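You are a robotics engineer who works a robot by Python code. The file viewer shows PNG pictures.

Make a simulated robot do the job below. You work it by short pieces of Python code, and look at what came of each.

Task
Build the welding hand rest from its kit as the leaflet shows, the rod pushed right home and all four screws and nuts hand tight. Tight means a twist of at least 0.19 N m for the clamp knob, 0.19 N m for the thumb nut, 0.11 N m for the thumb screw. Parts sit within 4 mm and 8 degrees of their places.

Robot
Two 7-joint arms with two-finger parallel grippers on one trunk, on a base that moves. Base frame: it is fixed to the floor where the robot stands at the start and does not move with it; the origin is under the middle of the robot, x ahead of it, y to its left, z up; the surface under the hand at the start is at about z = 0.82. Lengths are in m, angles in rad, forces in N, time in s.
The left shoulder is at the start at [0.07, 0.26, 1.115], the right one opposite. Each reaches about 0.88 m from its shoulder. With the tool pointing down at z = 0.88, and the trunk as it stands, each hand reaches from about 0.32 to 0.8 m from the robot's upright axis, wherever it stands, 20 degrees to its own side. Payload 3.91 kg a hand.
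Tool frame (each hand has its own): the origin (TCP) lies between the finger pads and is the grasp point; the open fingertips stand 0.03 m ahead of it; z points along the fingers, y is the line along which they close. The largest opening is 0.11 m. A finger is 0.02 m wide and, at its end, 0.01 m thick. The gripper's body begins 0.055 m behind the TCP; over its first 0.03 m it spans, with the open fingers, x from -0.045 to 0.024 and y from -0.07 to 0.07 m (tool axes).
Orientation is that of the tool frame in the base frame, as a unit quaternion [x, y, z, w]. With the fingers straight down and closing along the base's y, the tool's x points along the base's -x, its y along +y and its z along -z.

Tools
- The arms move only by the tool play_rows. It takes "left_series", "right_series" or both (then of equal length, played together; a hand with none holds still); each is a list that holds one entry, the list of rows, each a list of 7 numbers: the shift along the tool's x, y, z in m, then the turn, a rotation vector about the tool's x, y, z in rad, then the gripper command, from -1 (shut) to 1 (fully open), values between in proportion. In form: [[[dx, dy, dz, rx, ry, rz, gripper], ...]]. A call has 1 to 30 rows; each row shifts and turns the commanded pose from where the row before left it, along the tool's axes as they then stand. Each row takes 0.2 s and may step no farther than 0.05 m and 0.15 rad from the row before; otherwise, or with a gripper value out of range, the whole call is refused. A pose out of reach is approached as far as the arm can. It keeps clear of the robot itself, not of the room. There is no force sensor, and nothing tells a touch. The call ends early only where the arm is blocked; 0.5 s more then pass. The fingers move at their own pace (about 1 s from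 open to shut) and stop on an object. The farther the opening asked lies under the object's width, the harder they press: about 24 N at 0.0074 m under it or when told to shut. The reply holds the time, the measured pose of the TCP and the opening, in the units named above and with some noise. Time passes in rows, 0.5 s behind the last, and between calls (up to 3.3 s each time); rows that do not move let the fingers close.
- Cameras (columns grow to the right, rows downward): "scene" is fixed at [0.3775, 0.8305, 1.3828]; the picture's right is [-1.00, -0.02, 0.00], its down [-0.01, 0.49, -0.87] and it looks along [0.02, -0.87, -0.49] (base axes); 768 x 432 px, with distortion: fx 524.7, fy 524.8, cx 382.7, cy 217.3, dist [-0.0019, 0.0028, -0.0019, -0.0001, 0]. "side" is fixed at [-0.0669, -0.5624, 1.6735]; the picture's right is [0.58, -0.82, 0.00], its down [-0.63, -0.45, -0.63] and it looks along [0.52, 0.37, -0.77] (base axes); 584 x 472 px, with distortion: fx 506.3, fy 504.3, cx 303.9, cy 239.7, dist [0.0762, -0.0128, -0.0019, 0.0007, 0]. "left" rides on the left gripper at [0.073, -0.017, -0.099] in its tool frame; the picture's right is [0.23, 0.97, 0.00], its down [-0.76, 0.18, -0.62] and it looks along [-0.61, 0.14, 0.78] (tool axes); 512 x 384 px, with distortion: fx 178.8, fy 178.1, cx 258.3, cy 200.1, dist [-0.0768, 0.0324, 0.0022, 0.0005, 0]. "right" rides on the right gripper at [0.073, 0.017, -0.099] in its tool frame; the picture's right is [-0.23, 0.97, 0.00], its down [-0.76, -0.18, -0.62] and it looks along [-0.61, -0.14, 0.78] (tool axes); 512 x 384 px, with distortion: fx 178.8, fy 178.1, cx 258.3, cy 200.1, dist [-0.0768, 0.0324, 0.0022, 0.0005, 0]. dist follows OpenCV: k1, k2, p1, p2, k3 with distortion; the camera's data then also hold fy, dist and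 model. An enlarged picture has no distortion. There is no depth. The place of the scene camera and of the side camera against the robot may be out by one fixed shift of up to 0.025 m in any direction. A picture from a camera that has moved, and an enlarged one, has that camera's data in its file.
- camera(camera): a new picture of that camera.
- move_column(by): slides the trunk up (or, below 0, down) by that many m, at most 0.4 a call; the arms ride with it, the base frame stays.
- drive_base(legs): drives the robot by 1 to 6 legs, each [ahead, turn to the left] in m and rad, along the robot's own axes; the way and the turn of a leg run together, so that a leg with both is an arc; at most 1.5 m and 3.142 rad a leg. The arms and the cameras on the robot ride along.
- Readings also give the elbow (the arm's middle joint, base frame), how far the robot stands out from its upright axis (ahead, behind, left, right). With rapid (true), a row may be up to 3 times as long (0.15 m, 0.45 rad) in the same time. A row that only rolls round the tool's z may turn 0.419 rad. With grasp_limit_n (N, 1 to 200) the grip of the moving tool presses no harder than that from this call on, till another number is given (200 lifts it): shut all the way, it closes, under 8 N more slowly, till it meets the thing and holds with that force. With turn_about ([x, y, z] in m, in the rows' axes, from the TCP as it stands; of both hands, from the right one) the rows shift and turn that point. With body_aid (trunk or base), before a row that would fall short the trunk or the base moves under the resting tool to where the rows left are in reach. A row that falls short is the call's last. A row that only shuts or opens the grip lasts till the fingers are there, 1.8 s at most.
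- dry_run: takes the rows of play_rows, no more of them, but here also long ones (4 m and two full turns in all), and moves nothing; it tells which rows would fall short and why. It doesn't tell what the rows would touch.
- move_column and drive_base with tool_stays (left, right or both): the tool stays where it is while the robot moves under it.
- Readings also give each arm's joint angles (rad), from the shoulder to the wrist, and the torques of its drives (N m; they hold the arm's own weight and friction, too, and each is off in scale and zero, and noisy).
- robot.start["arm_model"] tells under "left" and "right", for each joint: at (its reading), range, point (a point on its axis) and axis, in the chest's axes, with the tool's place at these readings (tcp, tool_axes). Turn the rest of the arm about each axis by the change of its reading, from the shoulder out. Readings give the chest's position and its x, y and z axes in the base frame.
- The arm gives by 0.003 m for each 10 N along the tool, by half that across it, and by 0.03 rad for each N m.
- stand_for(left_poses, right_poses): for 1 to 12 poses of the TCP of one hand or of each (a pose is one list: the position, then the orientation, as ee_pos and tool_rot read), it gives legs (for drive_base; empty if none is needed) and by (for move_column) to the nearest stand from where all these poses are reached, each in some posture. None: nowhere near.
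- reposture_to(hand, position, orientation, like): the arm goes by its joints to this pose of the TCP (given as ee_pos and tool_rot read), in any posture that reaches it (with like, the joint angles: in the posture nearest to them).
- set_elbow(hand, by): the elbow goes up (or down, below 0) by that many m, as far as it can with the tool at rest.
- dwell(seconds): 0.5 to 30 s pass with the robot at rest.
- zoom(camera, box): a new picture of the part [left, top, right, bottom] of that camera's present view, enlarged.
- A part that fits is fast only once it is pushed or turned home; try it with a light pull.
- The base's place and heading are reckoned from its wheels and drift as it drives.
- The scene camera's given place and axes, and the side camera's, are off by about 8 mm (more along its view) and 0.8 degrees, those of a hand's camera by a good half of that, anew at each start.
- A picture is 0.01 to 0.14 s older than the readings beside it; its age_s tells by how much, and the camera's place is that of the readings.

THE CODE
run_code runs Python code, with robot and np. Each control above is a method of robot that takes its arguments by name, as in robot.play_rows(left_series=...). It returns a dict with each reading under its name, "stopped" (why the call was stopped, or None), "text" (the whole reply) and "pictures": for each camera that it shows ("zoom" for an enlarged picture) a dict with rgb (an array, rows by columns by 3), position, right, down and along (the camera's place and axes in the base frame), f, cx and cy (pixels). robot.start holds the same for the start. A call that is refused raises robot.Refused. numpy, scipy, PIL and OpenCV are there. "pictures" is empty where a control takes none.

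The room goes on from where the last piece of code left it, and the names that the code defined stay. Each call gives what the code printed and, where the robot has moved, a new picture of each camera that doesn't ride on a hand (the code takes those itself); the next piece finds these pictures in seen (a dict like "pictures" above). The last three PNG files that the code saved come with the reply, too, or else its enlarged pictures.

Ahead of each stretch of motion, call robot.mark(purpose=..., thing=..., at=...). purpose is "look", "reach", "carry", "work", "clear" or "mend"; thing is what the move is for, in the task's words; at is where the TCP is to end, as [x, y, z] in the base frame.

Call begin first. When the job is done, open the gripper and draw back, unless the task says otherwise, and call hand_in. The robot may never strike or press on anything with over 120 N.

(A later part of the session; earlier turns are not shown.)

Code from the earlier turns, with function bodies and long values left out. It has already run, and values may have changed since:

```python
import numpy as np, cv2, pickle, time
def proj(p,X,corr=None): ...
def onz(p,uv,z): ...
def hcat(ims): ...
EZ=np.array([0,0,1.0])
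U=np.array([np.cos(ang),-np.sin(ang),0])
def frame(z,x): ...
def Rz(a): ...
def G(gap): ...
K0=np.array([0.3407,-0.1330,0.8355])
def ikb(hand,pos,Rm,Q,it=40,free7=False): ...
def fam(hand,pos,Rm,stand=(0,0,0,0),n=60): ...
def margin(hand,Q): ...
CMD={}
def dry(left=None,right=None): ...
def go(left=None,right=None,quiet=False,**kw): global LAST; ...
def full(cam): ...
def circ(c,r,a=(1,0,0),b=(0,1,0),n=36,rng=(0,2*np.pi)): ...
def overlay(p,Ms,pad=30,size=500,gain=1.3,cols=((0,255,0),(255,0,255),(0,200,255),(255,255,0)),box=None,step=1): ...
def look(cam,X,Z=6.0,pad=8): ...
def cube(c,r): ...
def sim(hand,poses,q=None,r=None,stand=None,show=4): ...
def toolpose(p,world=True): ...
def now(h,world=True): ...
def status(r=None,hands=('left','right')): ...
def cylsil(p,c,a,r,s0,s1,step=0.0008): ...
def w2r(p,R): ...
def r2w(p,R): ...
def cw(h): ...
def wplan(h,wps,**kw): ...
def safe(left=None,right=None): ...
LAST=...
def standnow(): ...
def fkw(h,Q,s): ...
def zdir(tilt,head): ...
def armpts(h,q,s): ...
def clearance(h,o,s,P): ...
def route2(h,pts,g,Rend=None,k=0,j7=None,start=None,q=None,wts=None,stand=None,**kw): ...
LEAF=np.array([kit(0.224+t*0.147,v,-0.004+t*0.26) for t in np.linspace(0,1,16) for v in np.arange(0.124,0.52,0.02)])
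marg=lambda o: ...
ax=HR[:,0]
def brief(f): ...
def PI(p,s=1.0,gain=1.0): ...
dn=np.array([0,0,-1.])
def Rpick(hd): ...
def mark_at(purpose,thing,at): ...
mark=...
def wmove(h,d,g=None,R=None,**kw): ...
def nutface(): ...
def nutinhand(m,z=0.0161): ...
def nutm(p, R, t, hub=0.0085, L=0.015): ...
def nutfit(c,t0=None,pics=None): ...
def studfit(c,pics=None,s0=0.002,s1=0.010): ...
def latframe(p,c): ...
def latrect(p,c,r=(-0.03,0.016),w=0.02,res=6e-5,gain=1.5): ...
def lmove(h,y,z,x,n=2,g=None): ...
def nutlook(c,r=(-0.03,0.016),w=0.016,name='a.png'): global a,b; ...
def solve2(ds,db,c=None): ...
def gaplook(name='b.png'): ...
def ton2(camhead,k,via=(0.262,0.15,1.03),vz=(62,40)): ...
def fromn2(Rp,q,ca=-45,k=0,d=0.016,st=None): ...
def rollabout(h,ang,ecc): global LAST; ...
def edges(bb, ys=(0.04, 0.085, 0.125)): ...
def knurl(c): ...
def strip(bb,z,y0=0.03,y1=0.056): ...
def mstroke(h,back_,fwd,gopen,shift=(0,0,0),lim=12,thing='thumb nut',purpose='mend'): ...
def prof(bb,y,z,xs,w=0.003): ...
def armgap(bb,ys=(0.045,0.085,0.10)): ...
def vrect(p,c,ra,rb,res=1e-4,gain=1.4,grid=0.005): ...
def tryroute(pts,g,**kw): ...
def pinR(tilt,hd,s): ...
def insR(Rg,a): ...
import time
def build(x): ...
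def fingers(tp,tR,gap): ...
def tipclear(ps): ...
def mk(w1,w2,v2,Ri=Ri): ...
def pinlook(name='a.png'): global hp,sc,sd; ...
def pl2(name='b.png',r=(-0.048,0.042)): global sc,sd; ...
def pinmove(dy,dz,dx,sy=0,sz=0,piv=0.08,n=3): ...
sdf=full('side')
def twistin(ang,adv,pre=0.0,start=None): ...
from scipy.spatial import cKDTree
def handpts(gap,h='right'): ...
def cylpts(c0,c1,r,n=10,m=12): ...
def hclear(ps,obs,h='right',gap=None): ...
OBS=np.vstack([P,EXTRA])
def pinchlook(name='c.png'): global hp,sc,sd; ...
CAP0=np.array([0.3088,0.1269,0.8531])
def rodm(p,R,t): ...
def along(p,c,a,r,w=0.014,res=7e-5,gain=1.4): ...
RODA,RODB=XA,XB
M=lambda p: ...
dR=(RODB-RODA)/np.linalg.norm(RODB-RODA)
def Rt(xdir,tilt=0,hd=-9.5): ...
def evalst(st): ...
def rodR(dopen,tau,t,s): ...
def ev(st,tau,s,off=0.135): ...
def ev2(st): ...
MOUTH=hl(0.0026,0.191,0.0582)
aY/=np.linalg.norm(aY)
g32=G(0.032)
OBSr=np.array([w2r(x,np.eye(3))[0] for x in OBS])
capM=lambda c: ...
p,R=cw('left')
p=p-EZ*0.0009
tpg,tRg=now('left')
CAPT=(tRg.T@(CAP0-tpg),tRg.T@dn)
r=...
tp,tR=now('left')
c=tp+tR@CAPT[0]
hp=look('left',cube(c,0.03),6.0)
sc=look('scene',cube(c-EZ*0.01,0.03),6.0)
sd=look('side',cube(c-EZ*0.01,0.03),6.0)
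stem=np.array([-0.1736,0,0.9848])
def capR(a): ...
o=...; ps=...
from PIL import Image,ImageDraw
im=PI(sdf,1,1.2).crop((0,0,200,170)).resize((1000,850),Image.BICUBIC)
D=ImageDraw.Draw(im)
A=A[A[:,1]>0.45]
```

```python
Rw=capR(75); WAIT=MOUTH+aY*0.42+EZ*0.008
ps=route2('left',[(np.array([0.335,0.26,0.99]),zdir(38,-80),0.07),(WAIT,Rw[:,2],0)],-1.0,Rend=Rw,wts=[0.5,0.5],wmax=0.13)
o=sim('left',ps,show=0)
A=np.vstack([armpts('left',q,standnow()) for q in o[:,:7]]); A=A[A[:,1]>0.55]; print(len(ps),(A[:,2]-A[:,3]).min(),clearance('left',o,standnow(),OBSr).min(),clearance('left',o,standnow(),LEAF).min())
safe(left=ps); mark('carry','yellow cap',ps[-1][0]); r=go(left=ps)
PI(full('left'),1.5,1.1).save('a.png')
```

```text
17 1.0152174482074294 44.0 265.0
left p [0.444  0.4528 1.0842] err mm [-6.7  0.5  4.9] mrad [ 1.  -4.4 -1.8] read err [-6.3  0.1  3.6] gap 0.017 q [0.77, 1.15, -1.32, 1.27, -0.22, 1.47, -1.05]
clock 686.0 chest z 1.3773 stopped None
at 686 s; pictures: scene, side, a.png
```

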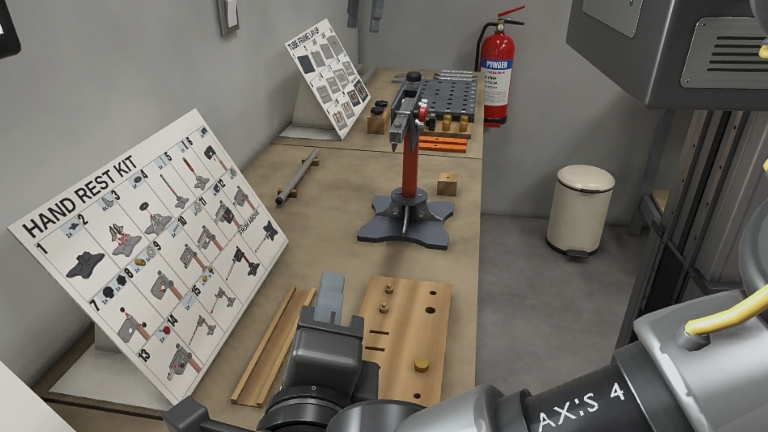

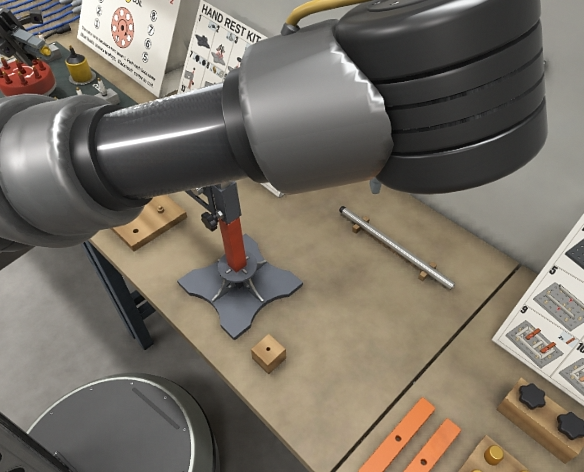

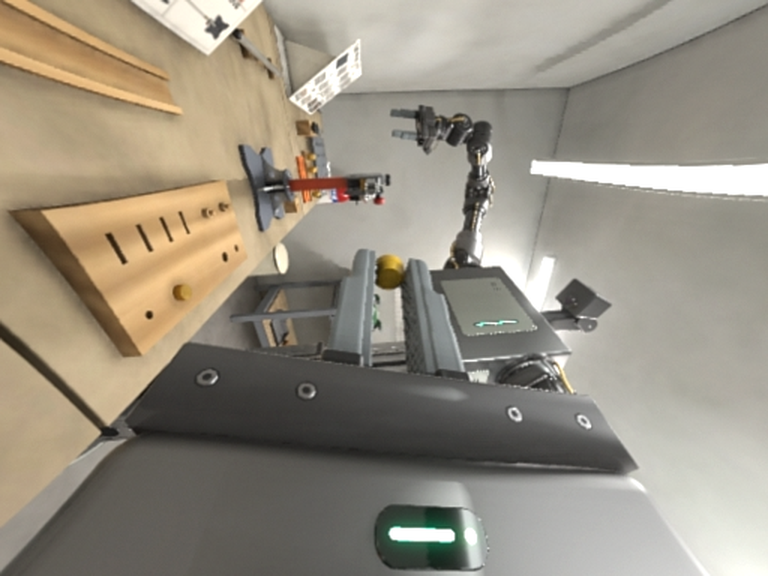

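```python
p0,R0=cw('right'); print(R0[:,0])
off=0.145; GP=RODB-dR*off; eR=np.array([-0.004,-0.003,-0.003])
RgR=rodR(-dR,15,0,1); zr=RgR[:,2]; TG=GP-zr*0.0215
g36=G(0.036)
ps=route2('right',[(TG+EZ*0.09-zr*0.01+np.array([-0.01,0,0]),zr,0.04),(TG+EZ*0.03,zr,0)],g36,Rend=RgR,wts=[1,0.01],wmax=0.13,vmax=0.04)
o=sim('right',ps+[(*w2r(TG,RgR),g36)],show=0); print(len(ps)); print(np.round(o[:,:8],2)); print(dry(right=ps+[(*w2r(TG,RgR),g36)]))
RiR=rodR(aY,15,0,1); TI=MOUTH+aY*(0.012+off)-RiR[:,2]*0.0215
def rodpts(p,R):
    pw,Rw=r2w(p,R); c=pw+Rw[:,2]*0.0215; d=Rw@(RgR.T@(-dR)); return c+np.outer(np.linspace(-off,0.3-off,31),d)
def carry(q0,w):
    pts=[(TG+EZ*0.04,zr,0.02)]+[(np.array(x[0]),x[1],x[2]) for x in w]+[(TI,RiR[:,2],0)]
    best=None
    for k in (0,-1,1):
        ps=route2('right',pts,-1.0,Rend=RiR,k=k,start=(TG,RgR,-1.0),wts=[0.001]+[x[3] for x in w]+[0.001],wmax=0.145,vmax=0.04)
        mid=r2w(*ps[len(ps)//2][:2])[1][:,0]
        if mid[0]>0 and (best is None or len(ps)<len(best)): best=ps
    return best
w=[((0.52,-0.25,1.02),dn,0.08,0.45),((0.50,-0.02,1.17),RiR[:,2],0.08,0.5),(TI+EZ*0.04+ax*0.035+aY*0.01,RiR[:,2],0.03,0.05)]
ps2=carry(None,w); o2=sim('right',ps2,q=o[-1,:7],show=0); print(len(ps2)); print(np.round(o2[::2,:8],2))
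T=cKDTree(OBS); TL=cKDTree(LEAF)
print([round(T.query(rodpts(p,R))[0].min()*1000) for p,R,g in ps2]); print([round(TL.query(rodpts(p,R))[0].min()*1000) for p,R,g in ps2]); print(max((rodpts(p,R)-K0)@U for p,R,g in ps2[:1]).max() if False else max(((rodpts(p,R)-K0)@U).max() for p,R,g in ps2))
```

```text
[-0.6853 -0.7072 -0.1736]
12
[[ -0.82   2.19   0.63   1.81  -1.02   0.34   1.48   0.  ]
 [ -0.9    2.25   0.62   1.76  -0.99   0.33   1.45   0.  ]
 [ -1.01   2.34   0.62   1.68  -0.94   0.31   1.39   0.  ]
 [ -1.11   2.44   0.61   1.59  -0.9    0.3    1.33   0.  ]
 [ -1.15   2.56   0.47   1.54  -0.75   0.32   1.33   9.57]
 [ -1.15   2.56   0.43   1.58  -0.67   0.24   1.28  45.98]
 [ -1.15   2.56   0.39   1.61  -0.62   0.18   1.21  83.27]
 [ -1.15   2.56   0.36   1.63  -0.57   0.13   1.15 120.43]
 [ -1.15   2.56   0.26   1.64  -0.41   0.11   1.09 153.3 ]
 [ -1.15   2.56   0.42   1.7   -0.68   0.01   1.1  178.43]
 [ -1.15   2.56   0.17   1.63  -0.28   0.11   1.05 189.12]
 [ -1.15   2.56   0.42   1.73  -0.68  -0.03   1.12 198.56]
 [ -1.15   2.56   0.1    1.67  -0.18   0.06   1.08 217.69]]
right hand would fall short: row 5, 6, 7, 8, 9, 10, 11, 12, 13 (row 5: joint 1, 2 at its end (1 is at the shoulder); short by 0.003 m and 0.0 rad; another posture of the arm reaches the last pose; with body_aid the robot looks for a place from which the rows are in reach)
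31
[[ -1.15   2.56   0.35   1.7   -0.58   0.02   1.11 208.12]
 [ -1.15   2.56   0.43   1.71  -0.67   0.02   0.94 171.76]
 [ -1.15   2.56   0.43   1.73  -0.63   0.04   0.69 142.89]
 [ -1.15   2.56   0.38   1.72  -0.5    0.11   0.43 113.92]
 [ -1.15   2.56   0.42   1.74  -0.53   0.13   0.17  88.86]
 [ -1.15   2.56   0.48   1.76  -0.57   0.15  -0.08  66.9 ]
 [ -1.15   2.56   0.58   1.8   -0.63   0.16  -0.32  53.66]
 [ -1.15   2.56   0.7    1.84  -0.7    0.16  -0.54  50.19]
 [ -1.15   2.56   0.81   1.88  -0.75   0.17  -0.76  52.24]
 [ -1.15   2.56   0.92   1.92  -0.78   0.18  -0.98  57.72]
 [ -1.15   2.56   1.02   1.96  -0.8    0.18  -1.2   66.99]
 [ -1.15   2.56   1.1    2.04  -0.75   0.16  -1.34  98.69]
 [ -1.15   2.56   1.13   2.15  -0.67   0.07  -1.32 149.85]
 [ -1.15   2.56   1.43   2.13  -0.82  -0.02  -1.38 249.72]
 [ -1.15   2.56   1.37   2.24  -0.72  -0.11  -1.36 279.86]
 [ -1.15   2.56   1.22   2.41  -0.73  -0.18  -1.25 260.52]]
[278, 271, 242, 213, 186, 159, 134, 111, 92, 77, 68, 63, 61, 60, 59, 58, 59, 61, 64, 69, 76, 83, 87, 83, 69, 55, 49, 35, 19, 15, 14]
[142, 135, 128, 132, 146, 166, 190, 214, 229, 234, 228, 208, 176, 135, 92, 56, 45, 69, 95, 123, 153, 187, 217, 237, 253, 268, 284, 299, 308, 312, 313]
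0.3512884744681845
at 686 s; pictures: scene, side
```

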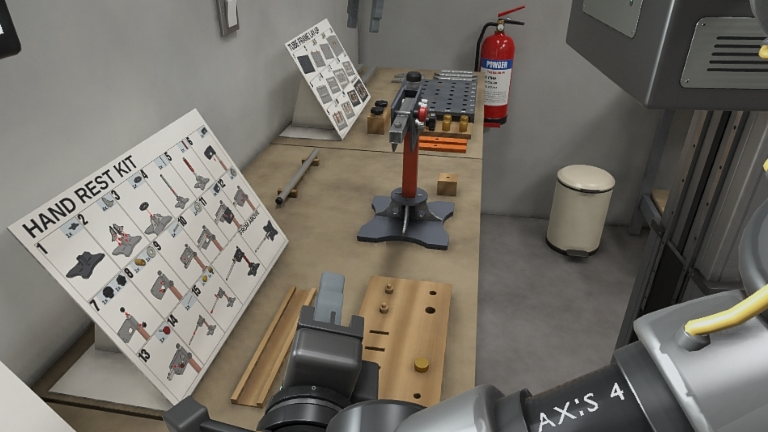

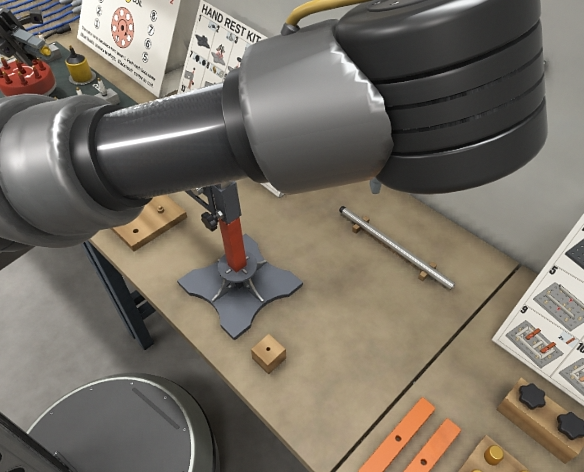

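```python
print(brief(fam)); 
q0=np.array(LAST['right_joint angles']); st=standnow()
def jpath(q0,q1,n=11):
    out=[]
    for t in np.linspace(0,1,n):
        p,R,pts=fkw('right',q0+(q1-q0)*t,st); out.append(np.r_[p[0],R[0][:,2],pts[0][3]])
    return np.array(out)
for tgt in [TG+EZ*0.2+np.array([-0.07,0,0]),TG+EZ*0.12+np.array([-0.02,0,0])]:
    Q,E=fam('right',*w2r(tgt,RgR),st); m=margin('right',Q)
    sel=np.where((Q[:,0]>0.8)&(Q[:,2]<-1.2)&(np.abs(Q[:,5])<0.8))[0]
    for i in sel[np.argsort(-m[sel])][:3]: print(np.round(Q[i],2),round(m[i],2),np.round(E[i],2))
    i=sel[np.argmax(m[sel])]; print(np.round(jpath(q0,Q[i]),2))
```

```text
Rz + NULL stand 2 [] C1 =Rb; np .array + NULL|self stand 0 [] stand 1 [] 1.1137 stand 3 [] {+} build_list(3) C1 =c; np .array + NULL|self build_list(0) (0.3, -0.3, -2.4, 0.5, -1.4, -1.9, -3) list_exten C1 _rng .random + NULL|self n 7 build_tupl(2) C1 np .array + NULL|self build_list(0) (2.2, 1.7, 2.0, 1.9, 2.8, 3.8, 6) list_exten C1 {*} {+} =Q; ikb + NULL hand, Rb .T np .asarray + NULL|self pos C1 c {-} {@} Rb .T Rm {@} Q True ('free7',) C5 unpack_seq(3) =Q, e; =pts; e 0.0005 {<} Q None None build_slic(2) 2 build_tupl(2) [] 0.3 {<} {&} Q None None build_slic(2) 0 build_tupl(2) [] -0.3 {>} {&} Q None None build_slic(2) 1 build_tupl(2) [] 1.6 {<} {&} =ok, Q; ok [] =Q, Q; None None build_slic(2) 6 build_tupl(2) [] np .pi {+} 2 np .pi {*} {%} np .pi {-} Q None None build_slic(2) 6 build_tupl(2) =; pts, ok 3 build_tupl(2) [] Rb .T {@} c {+} =E; np .argsort + NULL|self E None None build_slic(2) 2 build_tupl(2) [] C1 =o, Q; o [] E, o [] build_tupl(2) RET
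[ 1.78  0.51 -2.31  1.38 -1.2   0.15  0.97] 0.26 [ 0.35 -0.37  1.43]
[ 1.79  0.51 -2.32  1.39 -1.19  0.15  0.97] 0.25 [ 0.35 -0.37  1.43]
[ 1.76  0.53 -2.26  1.37 -1.23  0.13  0.95] 0.23 [ 0.35 -0.37  1.42]
[[ 0.43 -0.4   1.19  0.13  0.12 -0.98  0.18 -0.5   1.52]
 [ 0.39 -0.49  1.18  0.17  0.1  -0.98  0.11 -0.53  1.5 ]
 [ 0.34 -0.54  1.14  0.19  0.14 -0.97  0.06 -0.55  1.46]
 [ 0.31 -0.54  1.08  0.18  0.24 -0.95  0.03 -0.56  1.4 ]
 [ 0.3  -0.5   1.02  0.14  0.36 -0.92  0.04 -0.56  1.34]
 [ 0.32 -0.44  0.97  0.08  0.46 -0.89  0.07 -0.55  1.29]
 [ 0.35 -0.37  0.94 -0.02  0.5  -0.87  0.13 -0.53  1.26]
 [ 0.38 -0.32  0.93 -0.12  0.44 -0.89  0.2  -0.5   1.26]
 [ 0.42 -0.29  0.94 -0.18  0.29 -0.94  0.27 -0.46  1.29]
 [ 0.47 -0.3   0.98 -0.15  0.05 -0.99  0.32 -0.42  1.35]
 [ 0.52 -0.35  1.06 -0.05 -0.25 -0.97  0.35 -0.37  1.43]]
[ 1.51  0.37 -2.19  0.86 -1.2   0.15  0.7 ] 0.27 [ 0.38 -0.32  1.34]
[ 1.5   0.37 -2.18  0.86 -1.2   0.15  0.69] 0.26 [ 0.38 -0.32  1.34]
[ 1.5   0.37 -2.18  0.86 -1.2   0.15  0.69] 0.26 [ 0.38 -0.32  1.34]
[[ 0.43 -0.4   1.19  0.13  0.12 -0.98  0.18 -0.5   1.52]
 [ 0.39 -0.51  1.18  0.18  0.1  -0.98  0.11 -0.54  1.49]
 [ 0.34 -0.57  1.13  0.19  0.13 -0.97  0.06 -0.56  1.45]
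 [ 0.3  -0.58  1.05  0.18  0.22 -0.96  0.03 -0.57  1.38]
 [ 0.28 -0.54  0.97  0.13  0.33 -0.93  0.04 -0.56  1.31]
 [ 0.29 -0.48  0.9   0.06  0.43 -0.9   0.07 -0.54  1.26]
 [ 0.32 -0.41  0.86 -0.05  0.47 -0.88  0.13 -0.51  1.22]
 [ 0.36 -0.36  0.84 -0.15  0.42 -0.89  0.2  -0.47  1.21]
 [ 0.41 -0.33  0.85 -0.21  0.28 -0.94  0.27 -0.43  1.22]
 [ 0.49 -0.33  0.89 -0.18  0.04 -0.98  0.33 -0.37  1.27]
 [ 0.57 -0.35  0.98 -0.05 -0.25 -0.97  0.38 -0.32  1.34]]
at 686 s; pictures: none, as the robot has not moved
```

```python
rng=np.random.default_rng(3); out=[]; t0=time.time()
Rb=Rz(st[2]); cc=np.array([st[0],st[1],1.1137+st[3]])
pr0=CMD['right'][0]
for it in range(60):
    tgt=np.array([rng.uniform(0.38,0.56),rng.uniform(-0.46,-0.33),rng.uniform(0.93,1.1)])
    pt,Rt_=w2r(tgt,RgR)
    Qs=np.array([0.3,0.3,-2.0,0.8,-1.3,-0.6,0.3])+rng.random((40,7))*np.array([1.3,1.1,1.7,1.0,1.3,1.0,1.0])
    Q,e,pts=ikb('right',Rb.T@(pt-cc),Rb.T@Rt_,Qs)
    Q=Q[(e<5e-4)&(Q[:,0]>0.2)&(Q[:,1]<1.5)&(Q[:,5]>-1.0)]
    for q in Q[:12]:
        J=jpath(q0,q,9); a,b=J[0,:3],J[-1,:3]; u=(b-a)/np.linalg.norm(b-a); s=np.clip((J[:,:3]-a)@u,0,np.linalg.norm(b-a)); dev=np.linalg.norm(J[:,:3]-a-np.outer(s,u),axis=1).max()
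        out.append((dev,b[2]-J[:,2].min(),tgt,q,marg(q[None])))
    if time.time()-t0>60: break
ok=[x for x in out if x[1]<0.04 and x[4]>0.08]; ok.sort(key=lambda x:x[0]); print(len(out),len(ok))
for x in ok[:10]: print(np.round(x[:2],3),np.round(x[2],3),np.round(x[3],2),round(x[4],2))
```

```text
720 34
[0.181 0.032] [ 0.383 -0.396  0.985] [ 1.52  0.96 -2.02  1.82 -1.32 -0.29  1.01] 0.14
[0.183 0.03 ] [ 0.383 -0.396  0.985] [ 1.49  0.97 -1.96  1.82 -1.35 -0.3   1.  ] 0.11
[0.184 0.029] [ 0.383 -0.396  0.985] [ 1.47  0.97 -1.94  1.81 -1.37 -0.31  1.  ] 0.1
[0.185 0.03 ] [ 0.401 -0.425  0.971] [ 1.48  0.97 -1.99  1.67 -1.28 -0.28  0.86] 0.19
[0.187 0.028] [ 0.401 -0.425  0.971] [ 1.44  0.98 -1.94  1.67 -1.3  -0.29  0.85] 0.16
[0.188 0.034] [ 0.384 -0.369  0.988] [ 1.5   0.91 -1.97  1.86 -1.38 -0.3   1.1 ] 0.09
[0.189 0.027] [ 0.401 -0.425  0.971] [ 1.42  0.98 -1.9   1.67 -1.32 -0.3   0.84] 0.14
[0.189 0.034] [ 0.407 -0.416  0.968] [ 1.5   0.93 -2.04  1.66 -1.25 -0.26  0.88] 0.21
[0.191 0.04 ] [ 0.431 -0.457  0.963] [ 1.49  0.93 -2.06  1.48 -1.19 -0.2   0.7 ] 0.28
[0.196 0.033] [ 0.431 -0.457  0.963] [ 1.41  0.95 -1.89  1.46 -1.27 -0.25  0.66] 0.2
at 686 s; pictures: none, as the robot has not moved
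```

```python
from scipy.spatial.transform import Rotation as Rot
x=ok[3]; tgt=x[2]; ql=x[3]; print(np.round(jpath(q0,ql,9),2))
pt,Rt_=w2r(tgt,RgR)
mark('reach','rod',pt)
r=robot.reposture_to(hand='right',position=pt.tolist(),orientation=Rot.from_matrix(Rt_).as_quat().tolist(),like=ql.tolist())
LAST=r; print(r['stopped'],r['text'][:300]); CMD['right']=[pt,Rt_,CMD['right'][2]]; status(r)
```

```text
[[ 0.43 -0.4   1.19  0.13  0.12 -0.98  0.18 -0.5   1.52]
 [ 0.38 -0.5   1.19  0.17  0.03 -0.99  0.11 -0.53  1.51]
 [ 0.33 -0.55  1.15  0.16  0.01 -0.99  0.05 -0.55  1.47]
 [ 0.29 -0.56  1.08  0.12  0.05 -0.99  0.03 -0.56  1.42]
 [ 0.27 -0.53  1.02  0.07  0.11 -0.99  0.03 -0.56  1.36]
 [ 0.28 -0.49  0.97  0.    0.14 -0.99  0.07 -0.56  1.32]
 [ 0.31 -0.44  0.94 -0.06  0.1  -0.99  0.12 -0.54  1.3 ]
 [ 0.35 -0.43  0.94 -0.08 -0.03 -1.    0.18 -0.52  1.3 ]
 [ 0.39 -0.44  0.97 -0.05 -0.25 -0.97  0.24 -0.49  1.34]]
None clock: 691.0
left_ee_pos: [0.4442, 0.452, 1.0827]
left_tool_rot: [0.675, -0.094, 0.087, 0.727]
left_finger_gap: 0.017
left_joint angles: [0.768, 1.15, -1.319, 1.271, -0.227, 1.47, -1.056]
left_joint torques: [13.6, 12.03, 6.96, 0.86, 0.77, 0.73, -0.04]
left_elbow: [0.1963, 0.6568, 1.254]
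right_ee_po
left p [0.4438 0.4523 1.084 ] err mm [-7.  -0.   4.7] mrad [ 1.7 -4.7 -1.8] read err [-6.6 -0.4  3.4] gap 0.017 q [0.77, 1.15, -1.32, 1.27, -0.23, 1.47, -1.06]
right p [ 0.3915 -0.4388  0.9705] err mm [ 0.4 -0.1 -0.5] mrad [ 1.2  0.5 -3.6] read err [ 1.6 -0.1  0.2] gap 0.0597 q [1.5, 0.96, -2.04, 1.68, -1.25, -0.26, 0.87]
clock 691.0 chest z 1.3771 stopped None
at 691 s; pictures: scene, side
```

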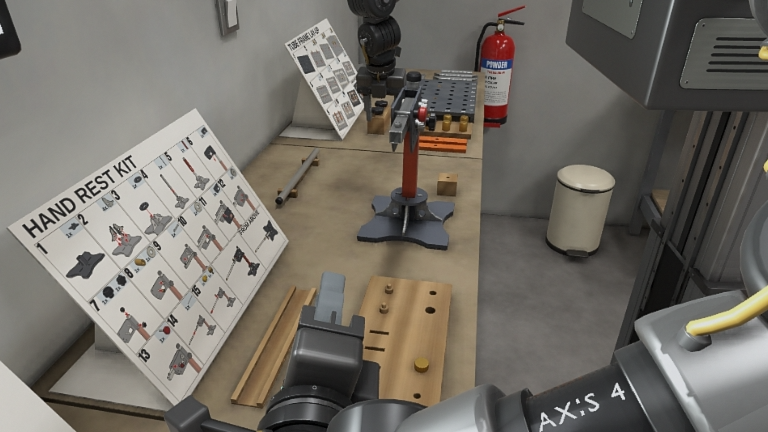

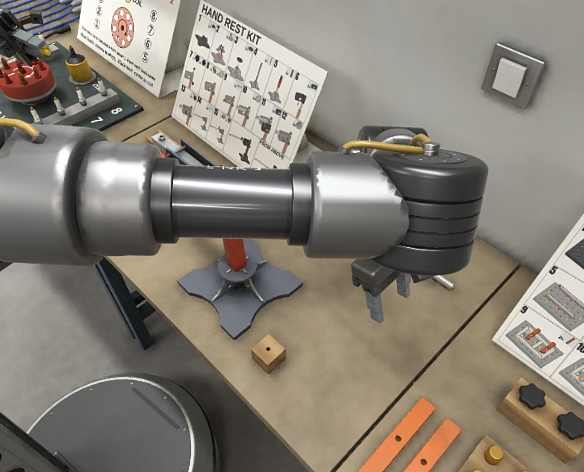

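```python
ps=route2('right',[(TG+EZ*0.06+np.array([-0.02,-0.005,0]),zr,0.03),(TG+EZ*0.026,zr,0)],g36,Rend=RgR,wts=[1,0.01],wmax=0.13,vmax=0.035)
o=sim('right',ps+[(*w2r(TG,RgR),g36)],show=0); print(len(ps)); print(np.round(o[:,:8],2)); print(dry(right=ps+[(*w2r(TG,RgR),g36)]))
w=[((0.53,-0.27,1.0),dn,0.08,0.45),((0.485,-0.04,1.17),RiR[:,2],0.08,0.52),(TI+EZ*0.04+ax*0.035+aY*0.012,RiR[:,2],0.03,0.03)]
ps2=carry(None,w); o2=sim('right',ps2,q=o[-1,:7],show=0); print(len(ps2)); print(np.round(o2[::2],2))
print([round(T.query(rodpts(p,R))[0].min()*1000) for p,R,g in ps2]); print([round(TL.query(rodpts(p,R))[0].min()*1000) for p,R,g in ps2]); print(clearance('right',o2,standnow(),OBSr))
```

```text
10
[[ 1.5   0.93 -2.04  1.65 -1.25 -0.26  0.86  0.  ]
 [ 1.48  0.87 -2.03  1.56 -1.24 -0.23  0.85  0.  ]
 [ 1.46  0.78 -2.03  1.44 -1.23 -0.19  0.83  0.  ]
 [ 1.44  0.69 -2.03  1.3  -1.21 -0.15  0.79  0.  ]
 [ 1.42  0.59 -2.03  1.14 -1.2  -0.09  0.74  0.  ]
 [ 1.39  0.48 -2.05  0.95 -1.18 -0.03  0.67  0.  ]
 [ 1.35  0.34 -2.09  0.67 -1.17  0.08  0.58  0.  ]
 [ 1.26  0.14 -2.34  0.27 -1.1   0.41  0.52  0.  ]
 [ 1.14  0.04 -2.56  0.04 -1.05  0.68  0.54 30.75]
 [ 1.11  0.02 -2.56  0.04 -1.05  0.71  0.52 65.62]
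 [ 1.25  0.15 -2.56  0.44 -0.84  0.5   0.83 22.2 ]]
every row is in reach
32
[[  1.13   0.05  -2.56   0.04  -0.98   0.66   0.61  21.36   0.35  -0.21   1.19]
 [  1.24   0.11  -2.15   0.12  -1.18   0.31   0.16   0.     0.37  -0.22   1.24]
 [  1.29   0.15  -1.51   0.04  -1.37  -0.21  -0.44  26.71   0.38  -0.23   1.28]
 [  1.34   0.15  -1.51   0.04  -1.45  -0.16  -0.73  39.45   0.39  -0.23   1.29]
 [  1.35   0.16  -1.49   0.04  -1.46  -0.12  -1.02  44.99   0.39  -0.23   1.3 ]
 [  1.4    0.22  -1.13   0.04  -1.46  -0.44  -1.35  80.69   0.39  -0.26   1.33]
 [  1.49   0.22  -1.13   0.04  -1.46  -0.41  -1.56 134.68   0.39  -0.26   1.36]
 [  1.46  -0.03  -2.56   0.04  -1.46   1.19  -1.52 114.05   0.39  -0.18   1.31]
 [  1.43  -0.11  -2.56   0.04  -1.46   1.12  -1.83 109.69   0.39  -0.15   1.3 ]
 [  1.47  -0.19  -2.56   0.04  -1.46   1.17  -2.04 124.94   0.39  -0.12   1.31]
 [  1.51  -0.26  -2.56   0.04  -1.46   1.21  -2.24 137.01   0.38  -0.09   1.33]
 [  1.54  -0.36  -2.56   0.04  -1.46   1.25  -2.4  141.11   0.37  -0.06   1.34]
 [  1.53  -0.4   -2.56   0.04  -1.46   1.35  -2.46 140.46   0.37  -0.04   1.34]
 [  1.51  -0.4   -2.56   0.04  -1.46   1.47  -2.51 165.74   0.37  -0.04   1.33]
 [  1.47  -0.4   -2.56   0.04  -1.46   1.57  -2.56 210.38   0.37  -0.04   1.32]
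 [  1.4   -0.4   -2.56   0.04  -1.46   1.56  -2.59 227.64   0.36  -0.04   1.29]]
[278, 271, 243, 216, 190, 165, 142, 121, 104, 93, 87, 84, 83, 82, 80, 80, 80, 80, 80, 80, 82, 85, 84, 81, 77, 65, 52, 47, 35, 20, 15, 14]
[142, 136, 130, 134, 147, 167, 189, 213, 231, 241, 239, 225, 198, 160, 117, 77, 51, 59, 88, 118, 150, 183, 217, 240, 254, 265, 277, 288, 300, 308, 312, 313]
[ -8.  38.  39.  50.  81.  71.  96.  77. 100. 113. 138. 142. 164. 169.  97.  67.  84.  82. 100. 102. 121. 126. 138. 143. 141. 138. 134. 130. 123. 110. 100.  96.]
at 691 s; pictures: scene, side
```

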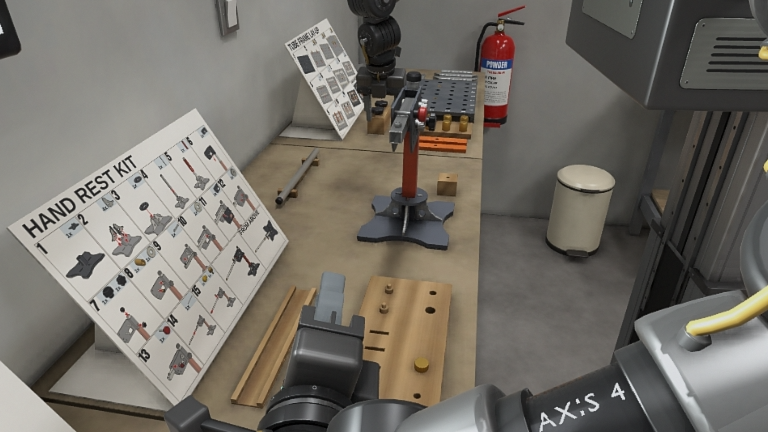

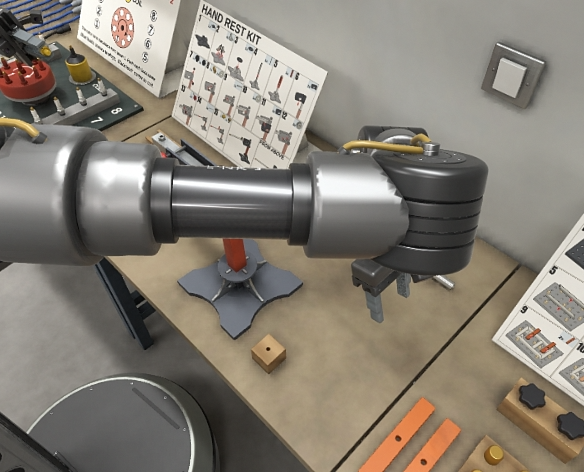

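```python
def trial(t,tau,dz,dx=0.0,show=False):
    global RgR,zr,TG,RiR,TI
    st=standnow()+np.array([dx,0,0,dz]); RgR=rodR(-dR,tau,t,1); zr=RgR[:,2]; TG=GP-zr*0.022
    p,R=cw('right'); p=p+np.array([dx,0,dz])
    ps=route2('right',[(TG+EZ*0.06-zr*0.01+np.array([-0.02,-0.005,0]),zr,0.03),(TG,zr,0)],g36,Rend=RgR,wts=[1,0.01],wmax=0.13,vmax=0.035,start=(p,R,g36))
    o=sim('right',ps,show=0,stand=st)
    RiR=rodR(aY,tau,0,1); TI=MOUTH+aY*(0.012+off)-RiR[:,2]*0.022
    w=[((0.49,-0.30,1.0),dn,0.08,0.45),((0.46,-0.06,1.18),RiR[:,2],0.08,0.52),(TI+EZ*0.04+ax*0.025+aY*0.012,RiR[:,2],0.03,0.03)]
    ps2=carry(None,w); o2=sim('right',ps2,q=o[-1,:7],show=0,stand=st)
    print(t,tau,dz,dx,'err',o[:,7].max().round(1),np.round(o[-1],2),clearance('right',o,st,OBSr).min(),'| carry',o2[:,7].max().round(1),np.round(o2[-1,:7],2),round(marg(o2),2),clearance('right',o2,st,OBSr).min(),min(round(T.query(rodpts(p,R))[0].min()*1000) for p,R,g in ps2[:-5]))
    return ps,ps2,o,o2
for a in [(12,15,0),(15,10,0),(0,15,-0.07),(12,15,-0.06),(12,10,-0.06),(10,15,-0.1),(10,15,0,0.04)]: trial(*a)
```

```text
12 15 0 0.0 err 0.0 [ 1.23  0.32 -2.06  0.64 -0.92 -0.09  0.64  0.    0.36 -0.3   1.24] 88.0 | carry 0.0 [ 1.83 -0.24 -1.98  1.62 -0.87  0.13 -1.1 ] 0.16 60.0 42
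15 10 0 0.0 err 0.0 [ 1.23  0.43 -2.02  0.81 -0.82 -0.15  0.65  0.    0.34 -0.34  1.25] 118.0 | carry 0.0 [ 1.85 -0.31 -2.    1.55 -0.93  0.22 -1.11] 0.09 61.0 43
0 15 -0.07 0.0 err 0.0 [ 1.3   0.13 -2.38  0.28 -1.13  0.45  0.52  0.    0.38 -0.23  1.19] 16.0 | carry 0.0 [ 1.74 -0.18 -1.59  1.59 -1.29  0.08 -1.21] 0.0 23.0 43
12 15 -0.06 0.0 err 0.0 [ 1.36  0.42 -2.03  0.9  -1.03 -0.17  0.73  0.    0.36 -0.33  1.23] 111.0 | carry 0.0 [ 1.91 -0.21 -1.86  1.64 -0.97  0.21 -1.09] 0.19 60.0 42
12 10 -0.06 0.0 err 0.0 [ 1.36  0.48 -2.    0.94 -0.98 -0.13  0.69  0.    0.35 -0.35  1.23] 126.0 | carry 0.0 [ 1.94 -0.27 -1.88  1.56 -1.03  0.29 -1.11] 0.12 61.0 43
10 15 -0.1 0.0 err 0.0 [ 1.44  0.44 -2.02  0.95 -1.12 -0.13  0.74  0.    0.36 -0.34  1.22] 104.0 | carry 0.0 [ 1.97 -0.19 -1.79  1.64 -1.03  0.27 -1.09] 0.2 60.0 43
10 15 0 0.04 err 0.0 [ 1.25  0.44 -2.04  0.92 -0.96 -0.2   0.74  0.    0.39 -0.34  1.25] 129.0 | carry 0.0 [ 1.81 -0.24 -1.92  1.75 -0.94  0.04 -1.  ] 0.16 60.0 43
at 691 s; pictures: none, as the robot has not moved
```

```python
_=trial(12,15,0); TG=GP-zr*0.023; g30=G(0.030)
ps=route2('right',[(TG+EZ*0.06-zr*0.01+np.array([-0.02,-0.005,0]),zr,0.03),(TG+EZ*0.03,zr,0)],g30,Rend=RgR,wts=[1,0.01],wmax=0.13,vmax=0.035)
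safe(right=ps); mark('reach','rod',ps[-1][0]); r=go(right=ps); print(r['right_elbow'])
def rodlook(name):
    global hp,sc,sd,tp,tR
    hp=look('right',cube(GP,0.045),4.0); sc=look('scene',cube(GP+EZ*0.01,0.035),6.0); sd=look('side',cube(GP+EZ*0.01,0.035),6.0)
    tp,tR=toolpose(hp); F=fingers(tp,tR,LAST['right_finger_gap'])
    hcat([overlay(p,[F,cylsil(p,GP,dR,0.008,-0.03,0.03)],size=620) for p in (hp,sc,sd)]).save(name); print('GP in tool',tR.T@(GP-tp)*1000,'dir',tR.T@dR, 'world',(tp-TG)*1000)
rodlook('a.png')
```

```text
12 15 0 0.0 err 0.0 [ 1.23  0.32 -2.06  0.64 -0.92 -0.09  0.64  0.    0.36 -0.3   1.24] 88.0 | carry 0.0 [ 1.83 -0.24 -1.98  1.62 -0.87  0.13 -1.1 ] 0.16 60.0 42
right p [ 0.5886 -0.3477  0.8878] err mm [-0.8 -0.1 -0.4] mrad [2.6 2.7 2.8] read err [-1.   1.6  0.3] gap 0.0297 q [1.3, 0.39, -2.02, 0.82, -0.99, -0.16, 0.69]
clock 694.4 chest z 1.3739 stopped None
[0.3562, -0.3191, 1.2651]
GP in tool [-7.5973  5.277  51.0801] dir [-0.9666 -0.0023 -0.2562] world [-0.7663 -0.0717 29.5802]
at 694 s; pictures: scene, side, a.png
```

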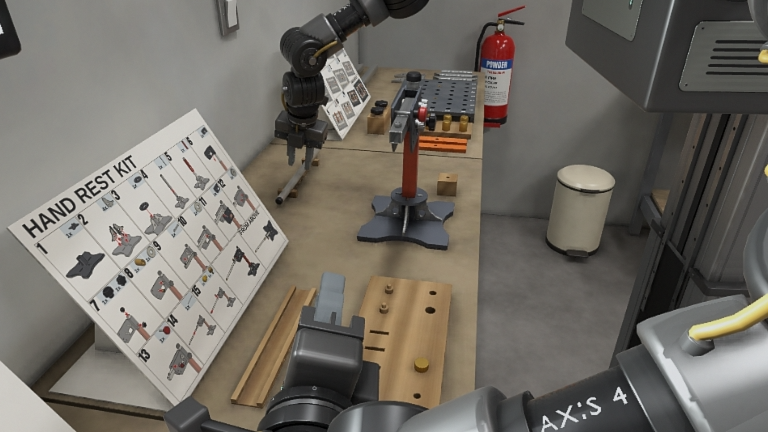

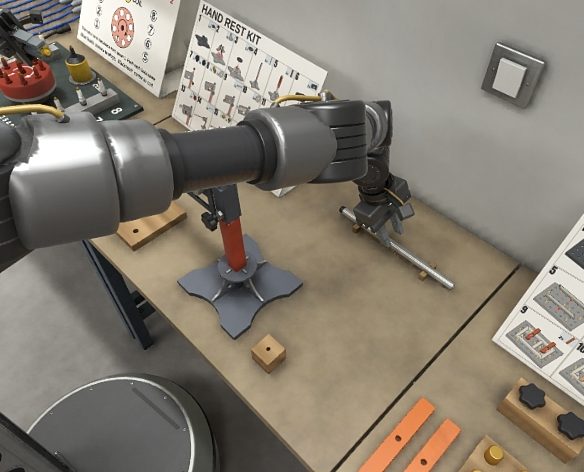

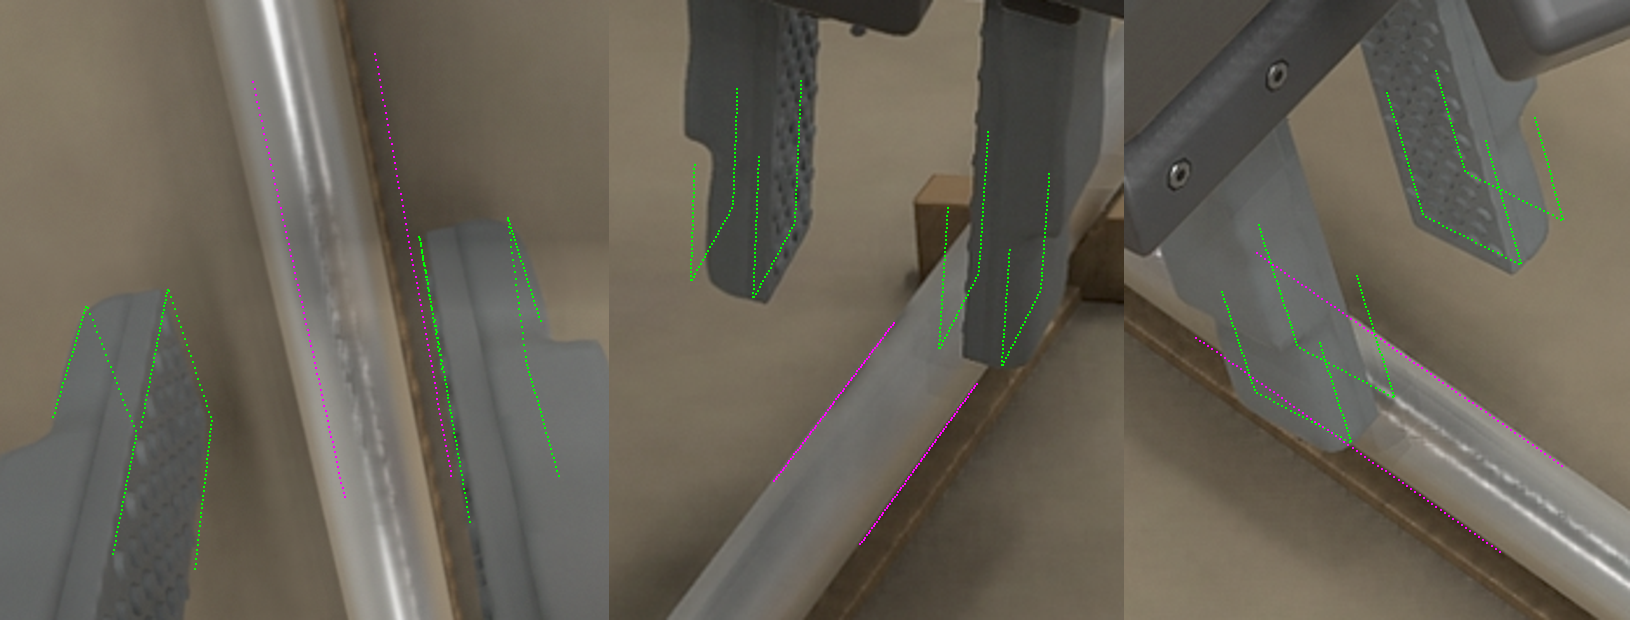

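```python
p,R=cw('right'); d=tR@np.array([-0.0076,0.0012,0.0282]); print(d*1000)
ps=wplan('right',[(p+d,R,g30,0)],vmax=0.011)
safe(right=ps); mark('reach','rod',ps[-1][0]); r=go(right=ps); rodlook('c.png')
```

```text
[  4.7648  -0.6638 -28.8322]
right p [ 0.5936 -0.3464  0.8596] err mm [-0.5  2.   0.1] mrad [3.6 4.9 3.1] read err [-0.8  1.3  0.2] gap 0.0297 q [1.23, 0.3, -2.08, 0.61, -0.92, -0.06, 0.64]
clock 695.7 chest z 1.3763 stopped None
GP in tool [ 1.8897  4.066  23.9736] dir [-0.9668 -0.0025 -0.2556] world [4.2572 1.3406 1.3122]
at 696 s; pictures: scene, side, c.png
```

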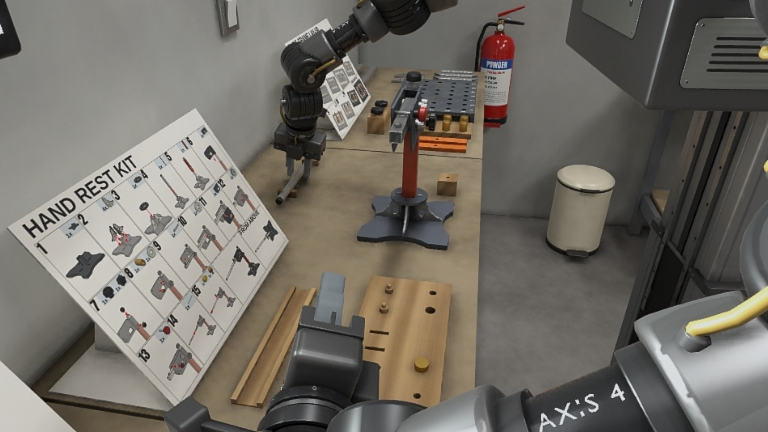

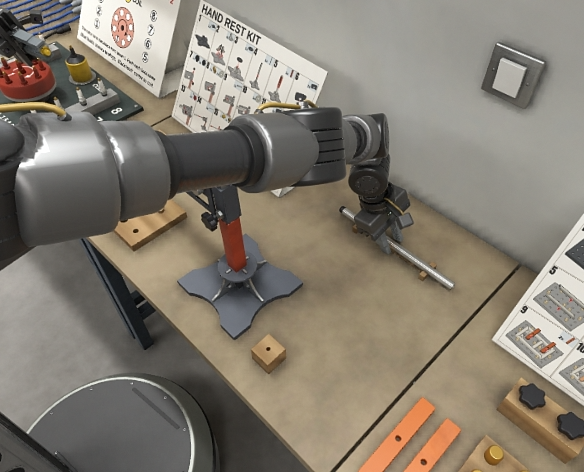

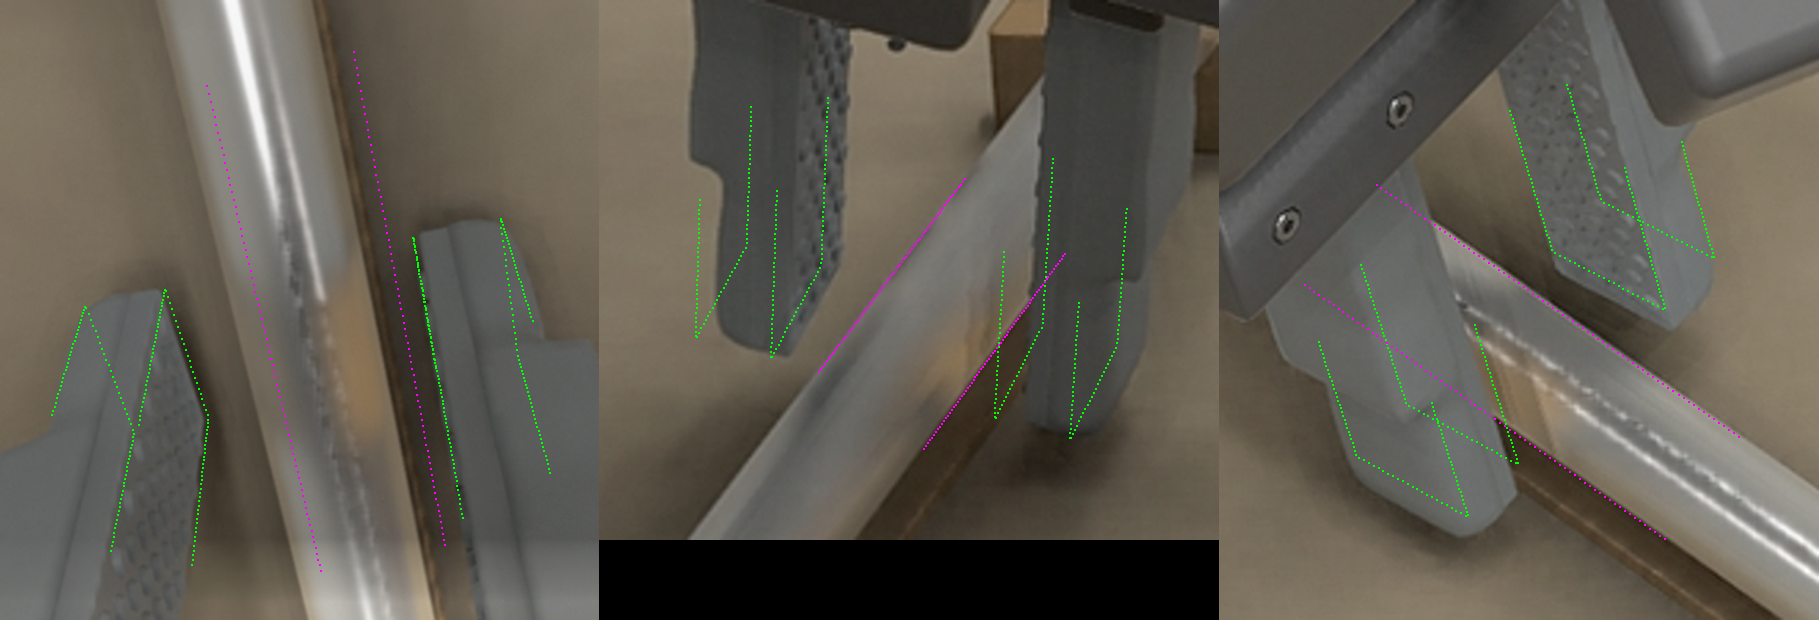

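```python
p,R=cw('right'); p=p-EZ*0.0008
ps=[(*w2r(p,R),G(0.022)),(*w2r(p,R),-1.0)]
safe(right=ps); mark('reach','rod',ps[-1][0]); r=go(right=ps,grasp_limit_n=200)
if 0.013<r['right_finger_gap']<0.017:
    ps=wmove('right',EZ*0.035,g=-1.0,vmax=0.014); safe(right=ps); mark('carry','rod',ps[-1][0]); r=go(right=ps)
tp,tR=now('right'); c=tp+tR[:,2]*0.023
hp=look('right',cube(c,0.07),3.0); sd=look('side',np.vstack([cube(RODA+EZ*0.03,0.03),cube(RODB+EZ*0.03,0.03)]),4.0); sc=look('scene',np.vstack([cube(RODA+EZ*0.03,0.02),cube(RODB+EZ*0.03,0.02)]),6.0)
hcat([overlay(p,[cylsil(p,RODA+EZ*0.0345,dR,0.008,0,0.3,step=0.003)],size=750) for p in (sd,sc)]+[PI(hp,0.8)]).save('a.png')
```

```text
right p [ 0.5947 -0.3467  0.8582] err mm [ 0.6  1.8 -0.5] mrad [3.  4.5 1.7] read err [ 1.   1.3 -0.7] gap 0.0146 q [1.23, 0.3, -2.08, 0.6, -0.92, -0.06, 0.63]
clock 696.7 chest z 1.3763 stopped None
right p [ 0.5953 -0.3482  0.8933] err mm [ 1.2  0.2 -0.3] mrad [2.  2.7 2.3] read err [-0.4 -0.6  0.5] gap 0.0146 q [1.31, 0.38, -2.04, 0.78, -0.99, -0.13, 0.67]
clock 697.9 chest z 1.3763 stopped None
at 698 s; pictures: scene, side
```

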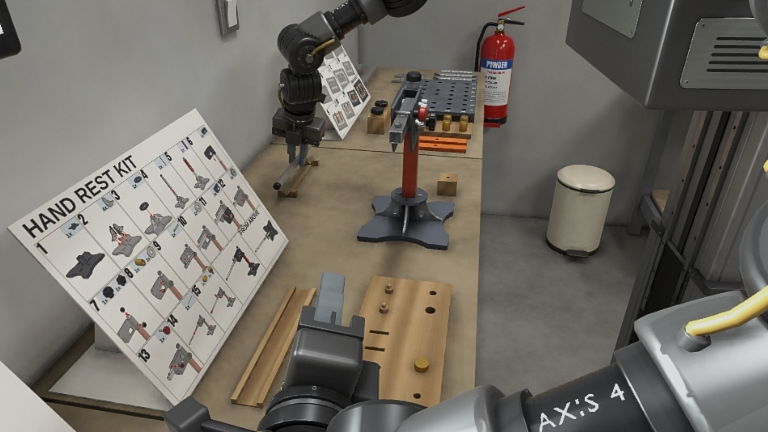

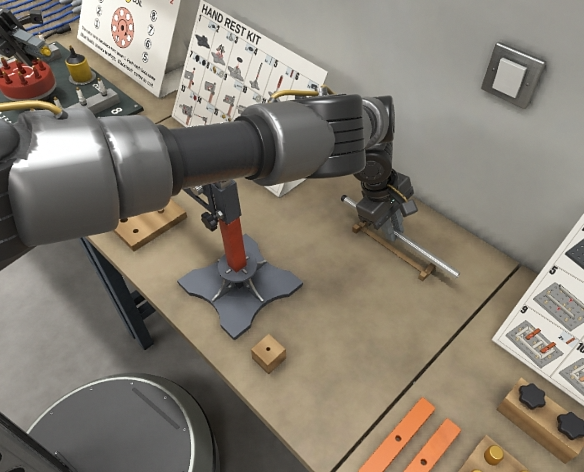

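```python
hcat([overlay(p,[cylsil(p,RODA+EZ*0.0348,dR,0.008,0,0.3,step=0.003)],size=750) for p in (sd,sc)]+[PI(hp,0.8)]).save('b.png')
pS,RS=cw('right')
w=[((0.50,-0.30,1.02),dn,0.08,0.45),((0.46,-0.06,1.19),RiR[:,2],0.08,0.52),(TI+EZ*0.04+ax*0.025+aY*0.014,RiR[:,2],0.03,0.03)]
TI=MOUTH+aY*(0.014+off)-RiR[:,2]*0.023
pts=[(np.array(x[0]),x[1],x[2]) for x in w]+[(TI,RiR[:,2],0)]
for k in (0,-1,1):
    ps=route2('right',pts,-1.0,Rend=RiR,k=k,wts=[x[3] for x in w]+[0.001],wmax=0.14,vmax=0.035)
    if r2w(*ps[len(ps)//3][:2])[1][0,0]>0 and len(ps)<45: break
o=sim('right',ps,show=0); print(k,len(ps),o[:,7].max(),np.round(o[-1],2),marg(o))
print([round(T.query(rodpts(p,R))[0].min()*1000) for p,R,g in ps]); print([round(TL.query(rodpts(p,R))[0].min()*1000) for p,R,g in ps]); print(clearance('right',o,standnow(),OBSr))
print('u max',max(((rodpts(p,R)-K0)@U).max() for p,R,g in ps),'z min',[round(rodpts(p,R)[:,2].min(),3) for p,R,g in ps[:8]])
AL=armpts('left',np.array(LAST['left_joint angles']),standnow()); tl,Rl=now('left')
print('to left tip',min(np.linalg.norm(rodpts(p,R)-(tl+Rl[:,2]*0.04),axis=1).min() for p,R,g in ps))
print(dry(right=ps[:30]))
```

```text
-1 33 1.6229165750655324e-05 [ 1.83 -0.24 -1.98  1.63 -0.88  0.13 -1.1   0.    0.38 -0.09  1.46] 0.1571355879141768
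[272, 248, 219, 191, 164, 139, 118, 102, 94, 93, 95, 99, 101, 101, 99, 94, 88, 83, 78, 74, 72, 70, 68, 62, 63, 62, 53, 42, 43, 34, 23, 17, 16]
[136, 133, 139, 154, 175, 200, 228, 254, 271, 278, 270, 248, 213, 172, 134, 104, 90, 99, 126, 155, 186, 219, 247, 264, 273, 280, 287, 294, 301, 308, 312, 314, 314]
[125. 139. 151. 160. 168. 173. 174. 172. 169. 162. 154. 144. 127. 110.  94.  82.  74.  71.  72.  78.  87.  99. 113. 118. 115. 115. 114. 111. 115. 127. 120. 107. 102.]
u max 0.34407189520101333 z min [np.float64(0.877), np.float64(0.886), np.float64(0.896), np.float64(0.905), np.float64(0.913), np.float64(0.921), np.float64(0.928), np.float64(0.935)]
to left tip 0.06180700379281021
every row is in reach
at 698 s; pictures: scene, side
```

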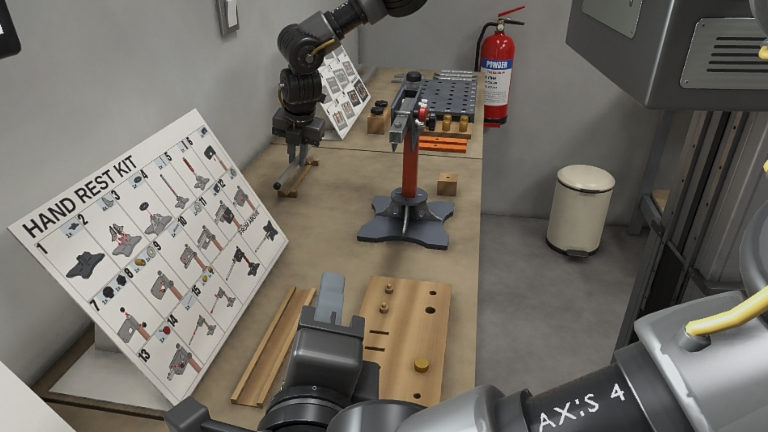

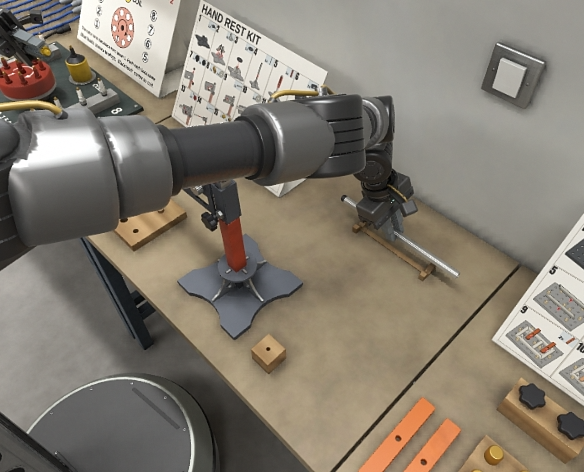

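```python
hcat([overlay(p,[cylsil(p,RODA+EZ*0.0348,dR,0.008,0,0.3,step=0.003)],size=700) for p in (sd,sc)]).save('d.png')
```

```text
at 698 s; pictures: d.png
```

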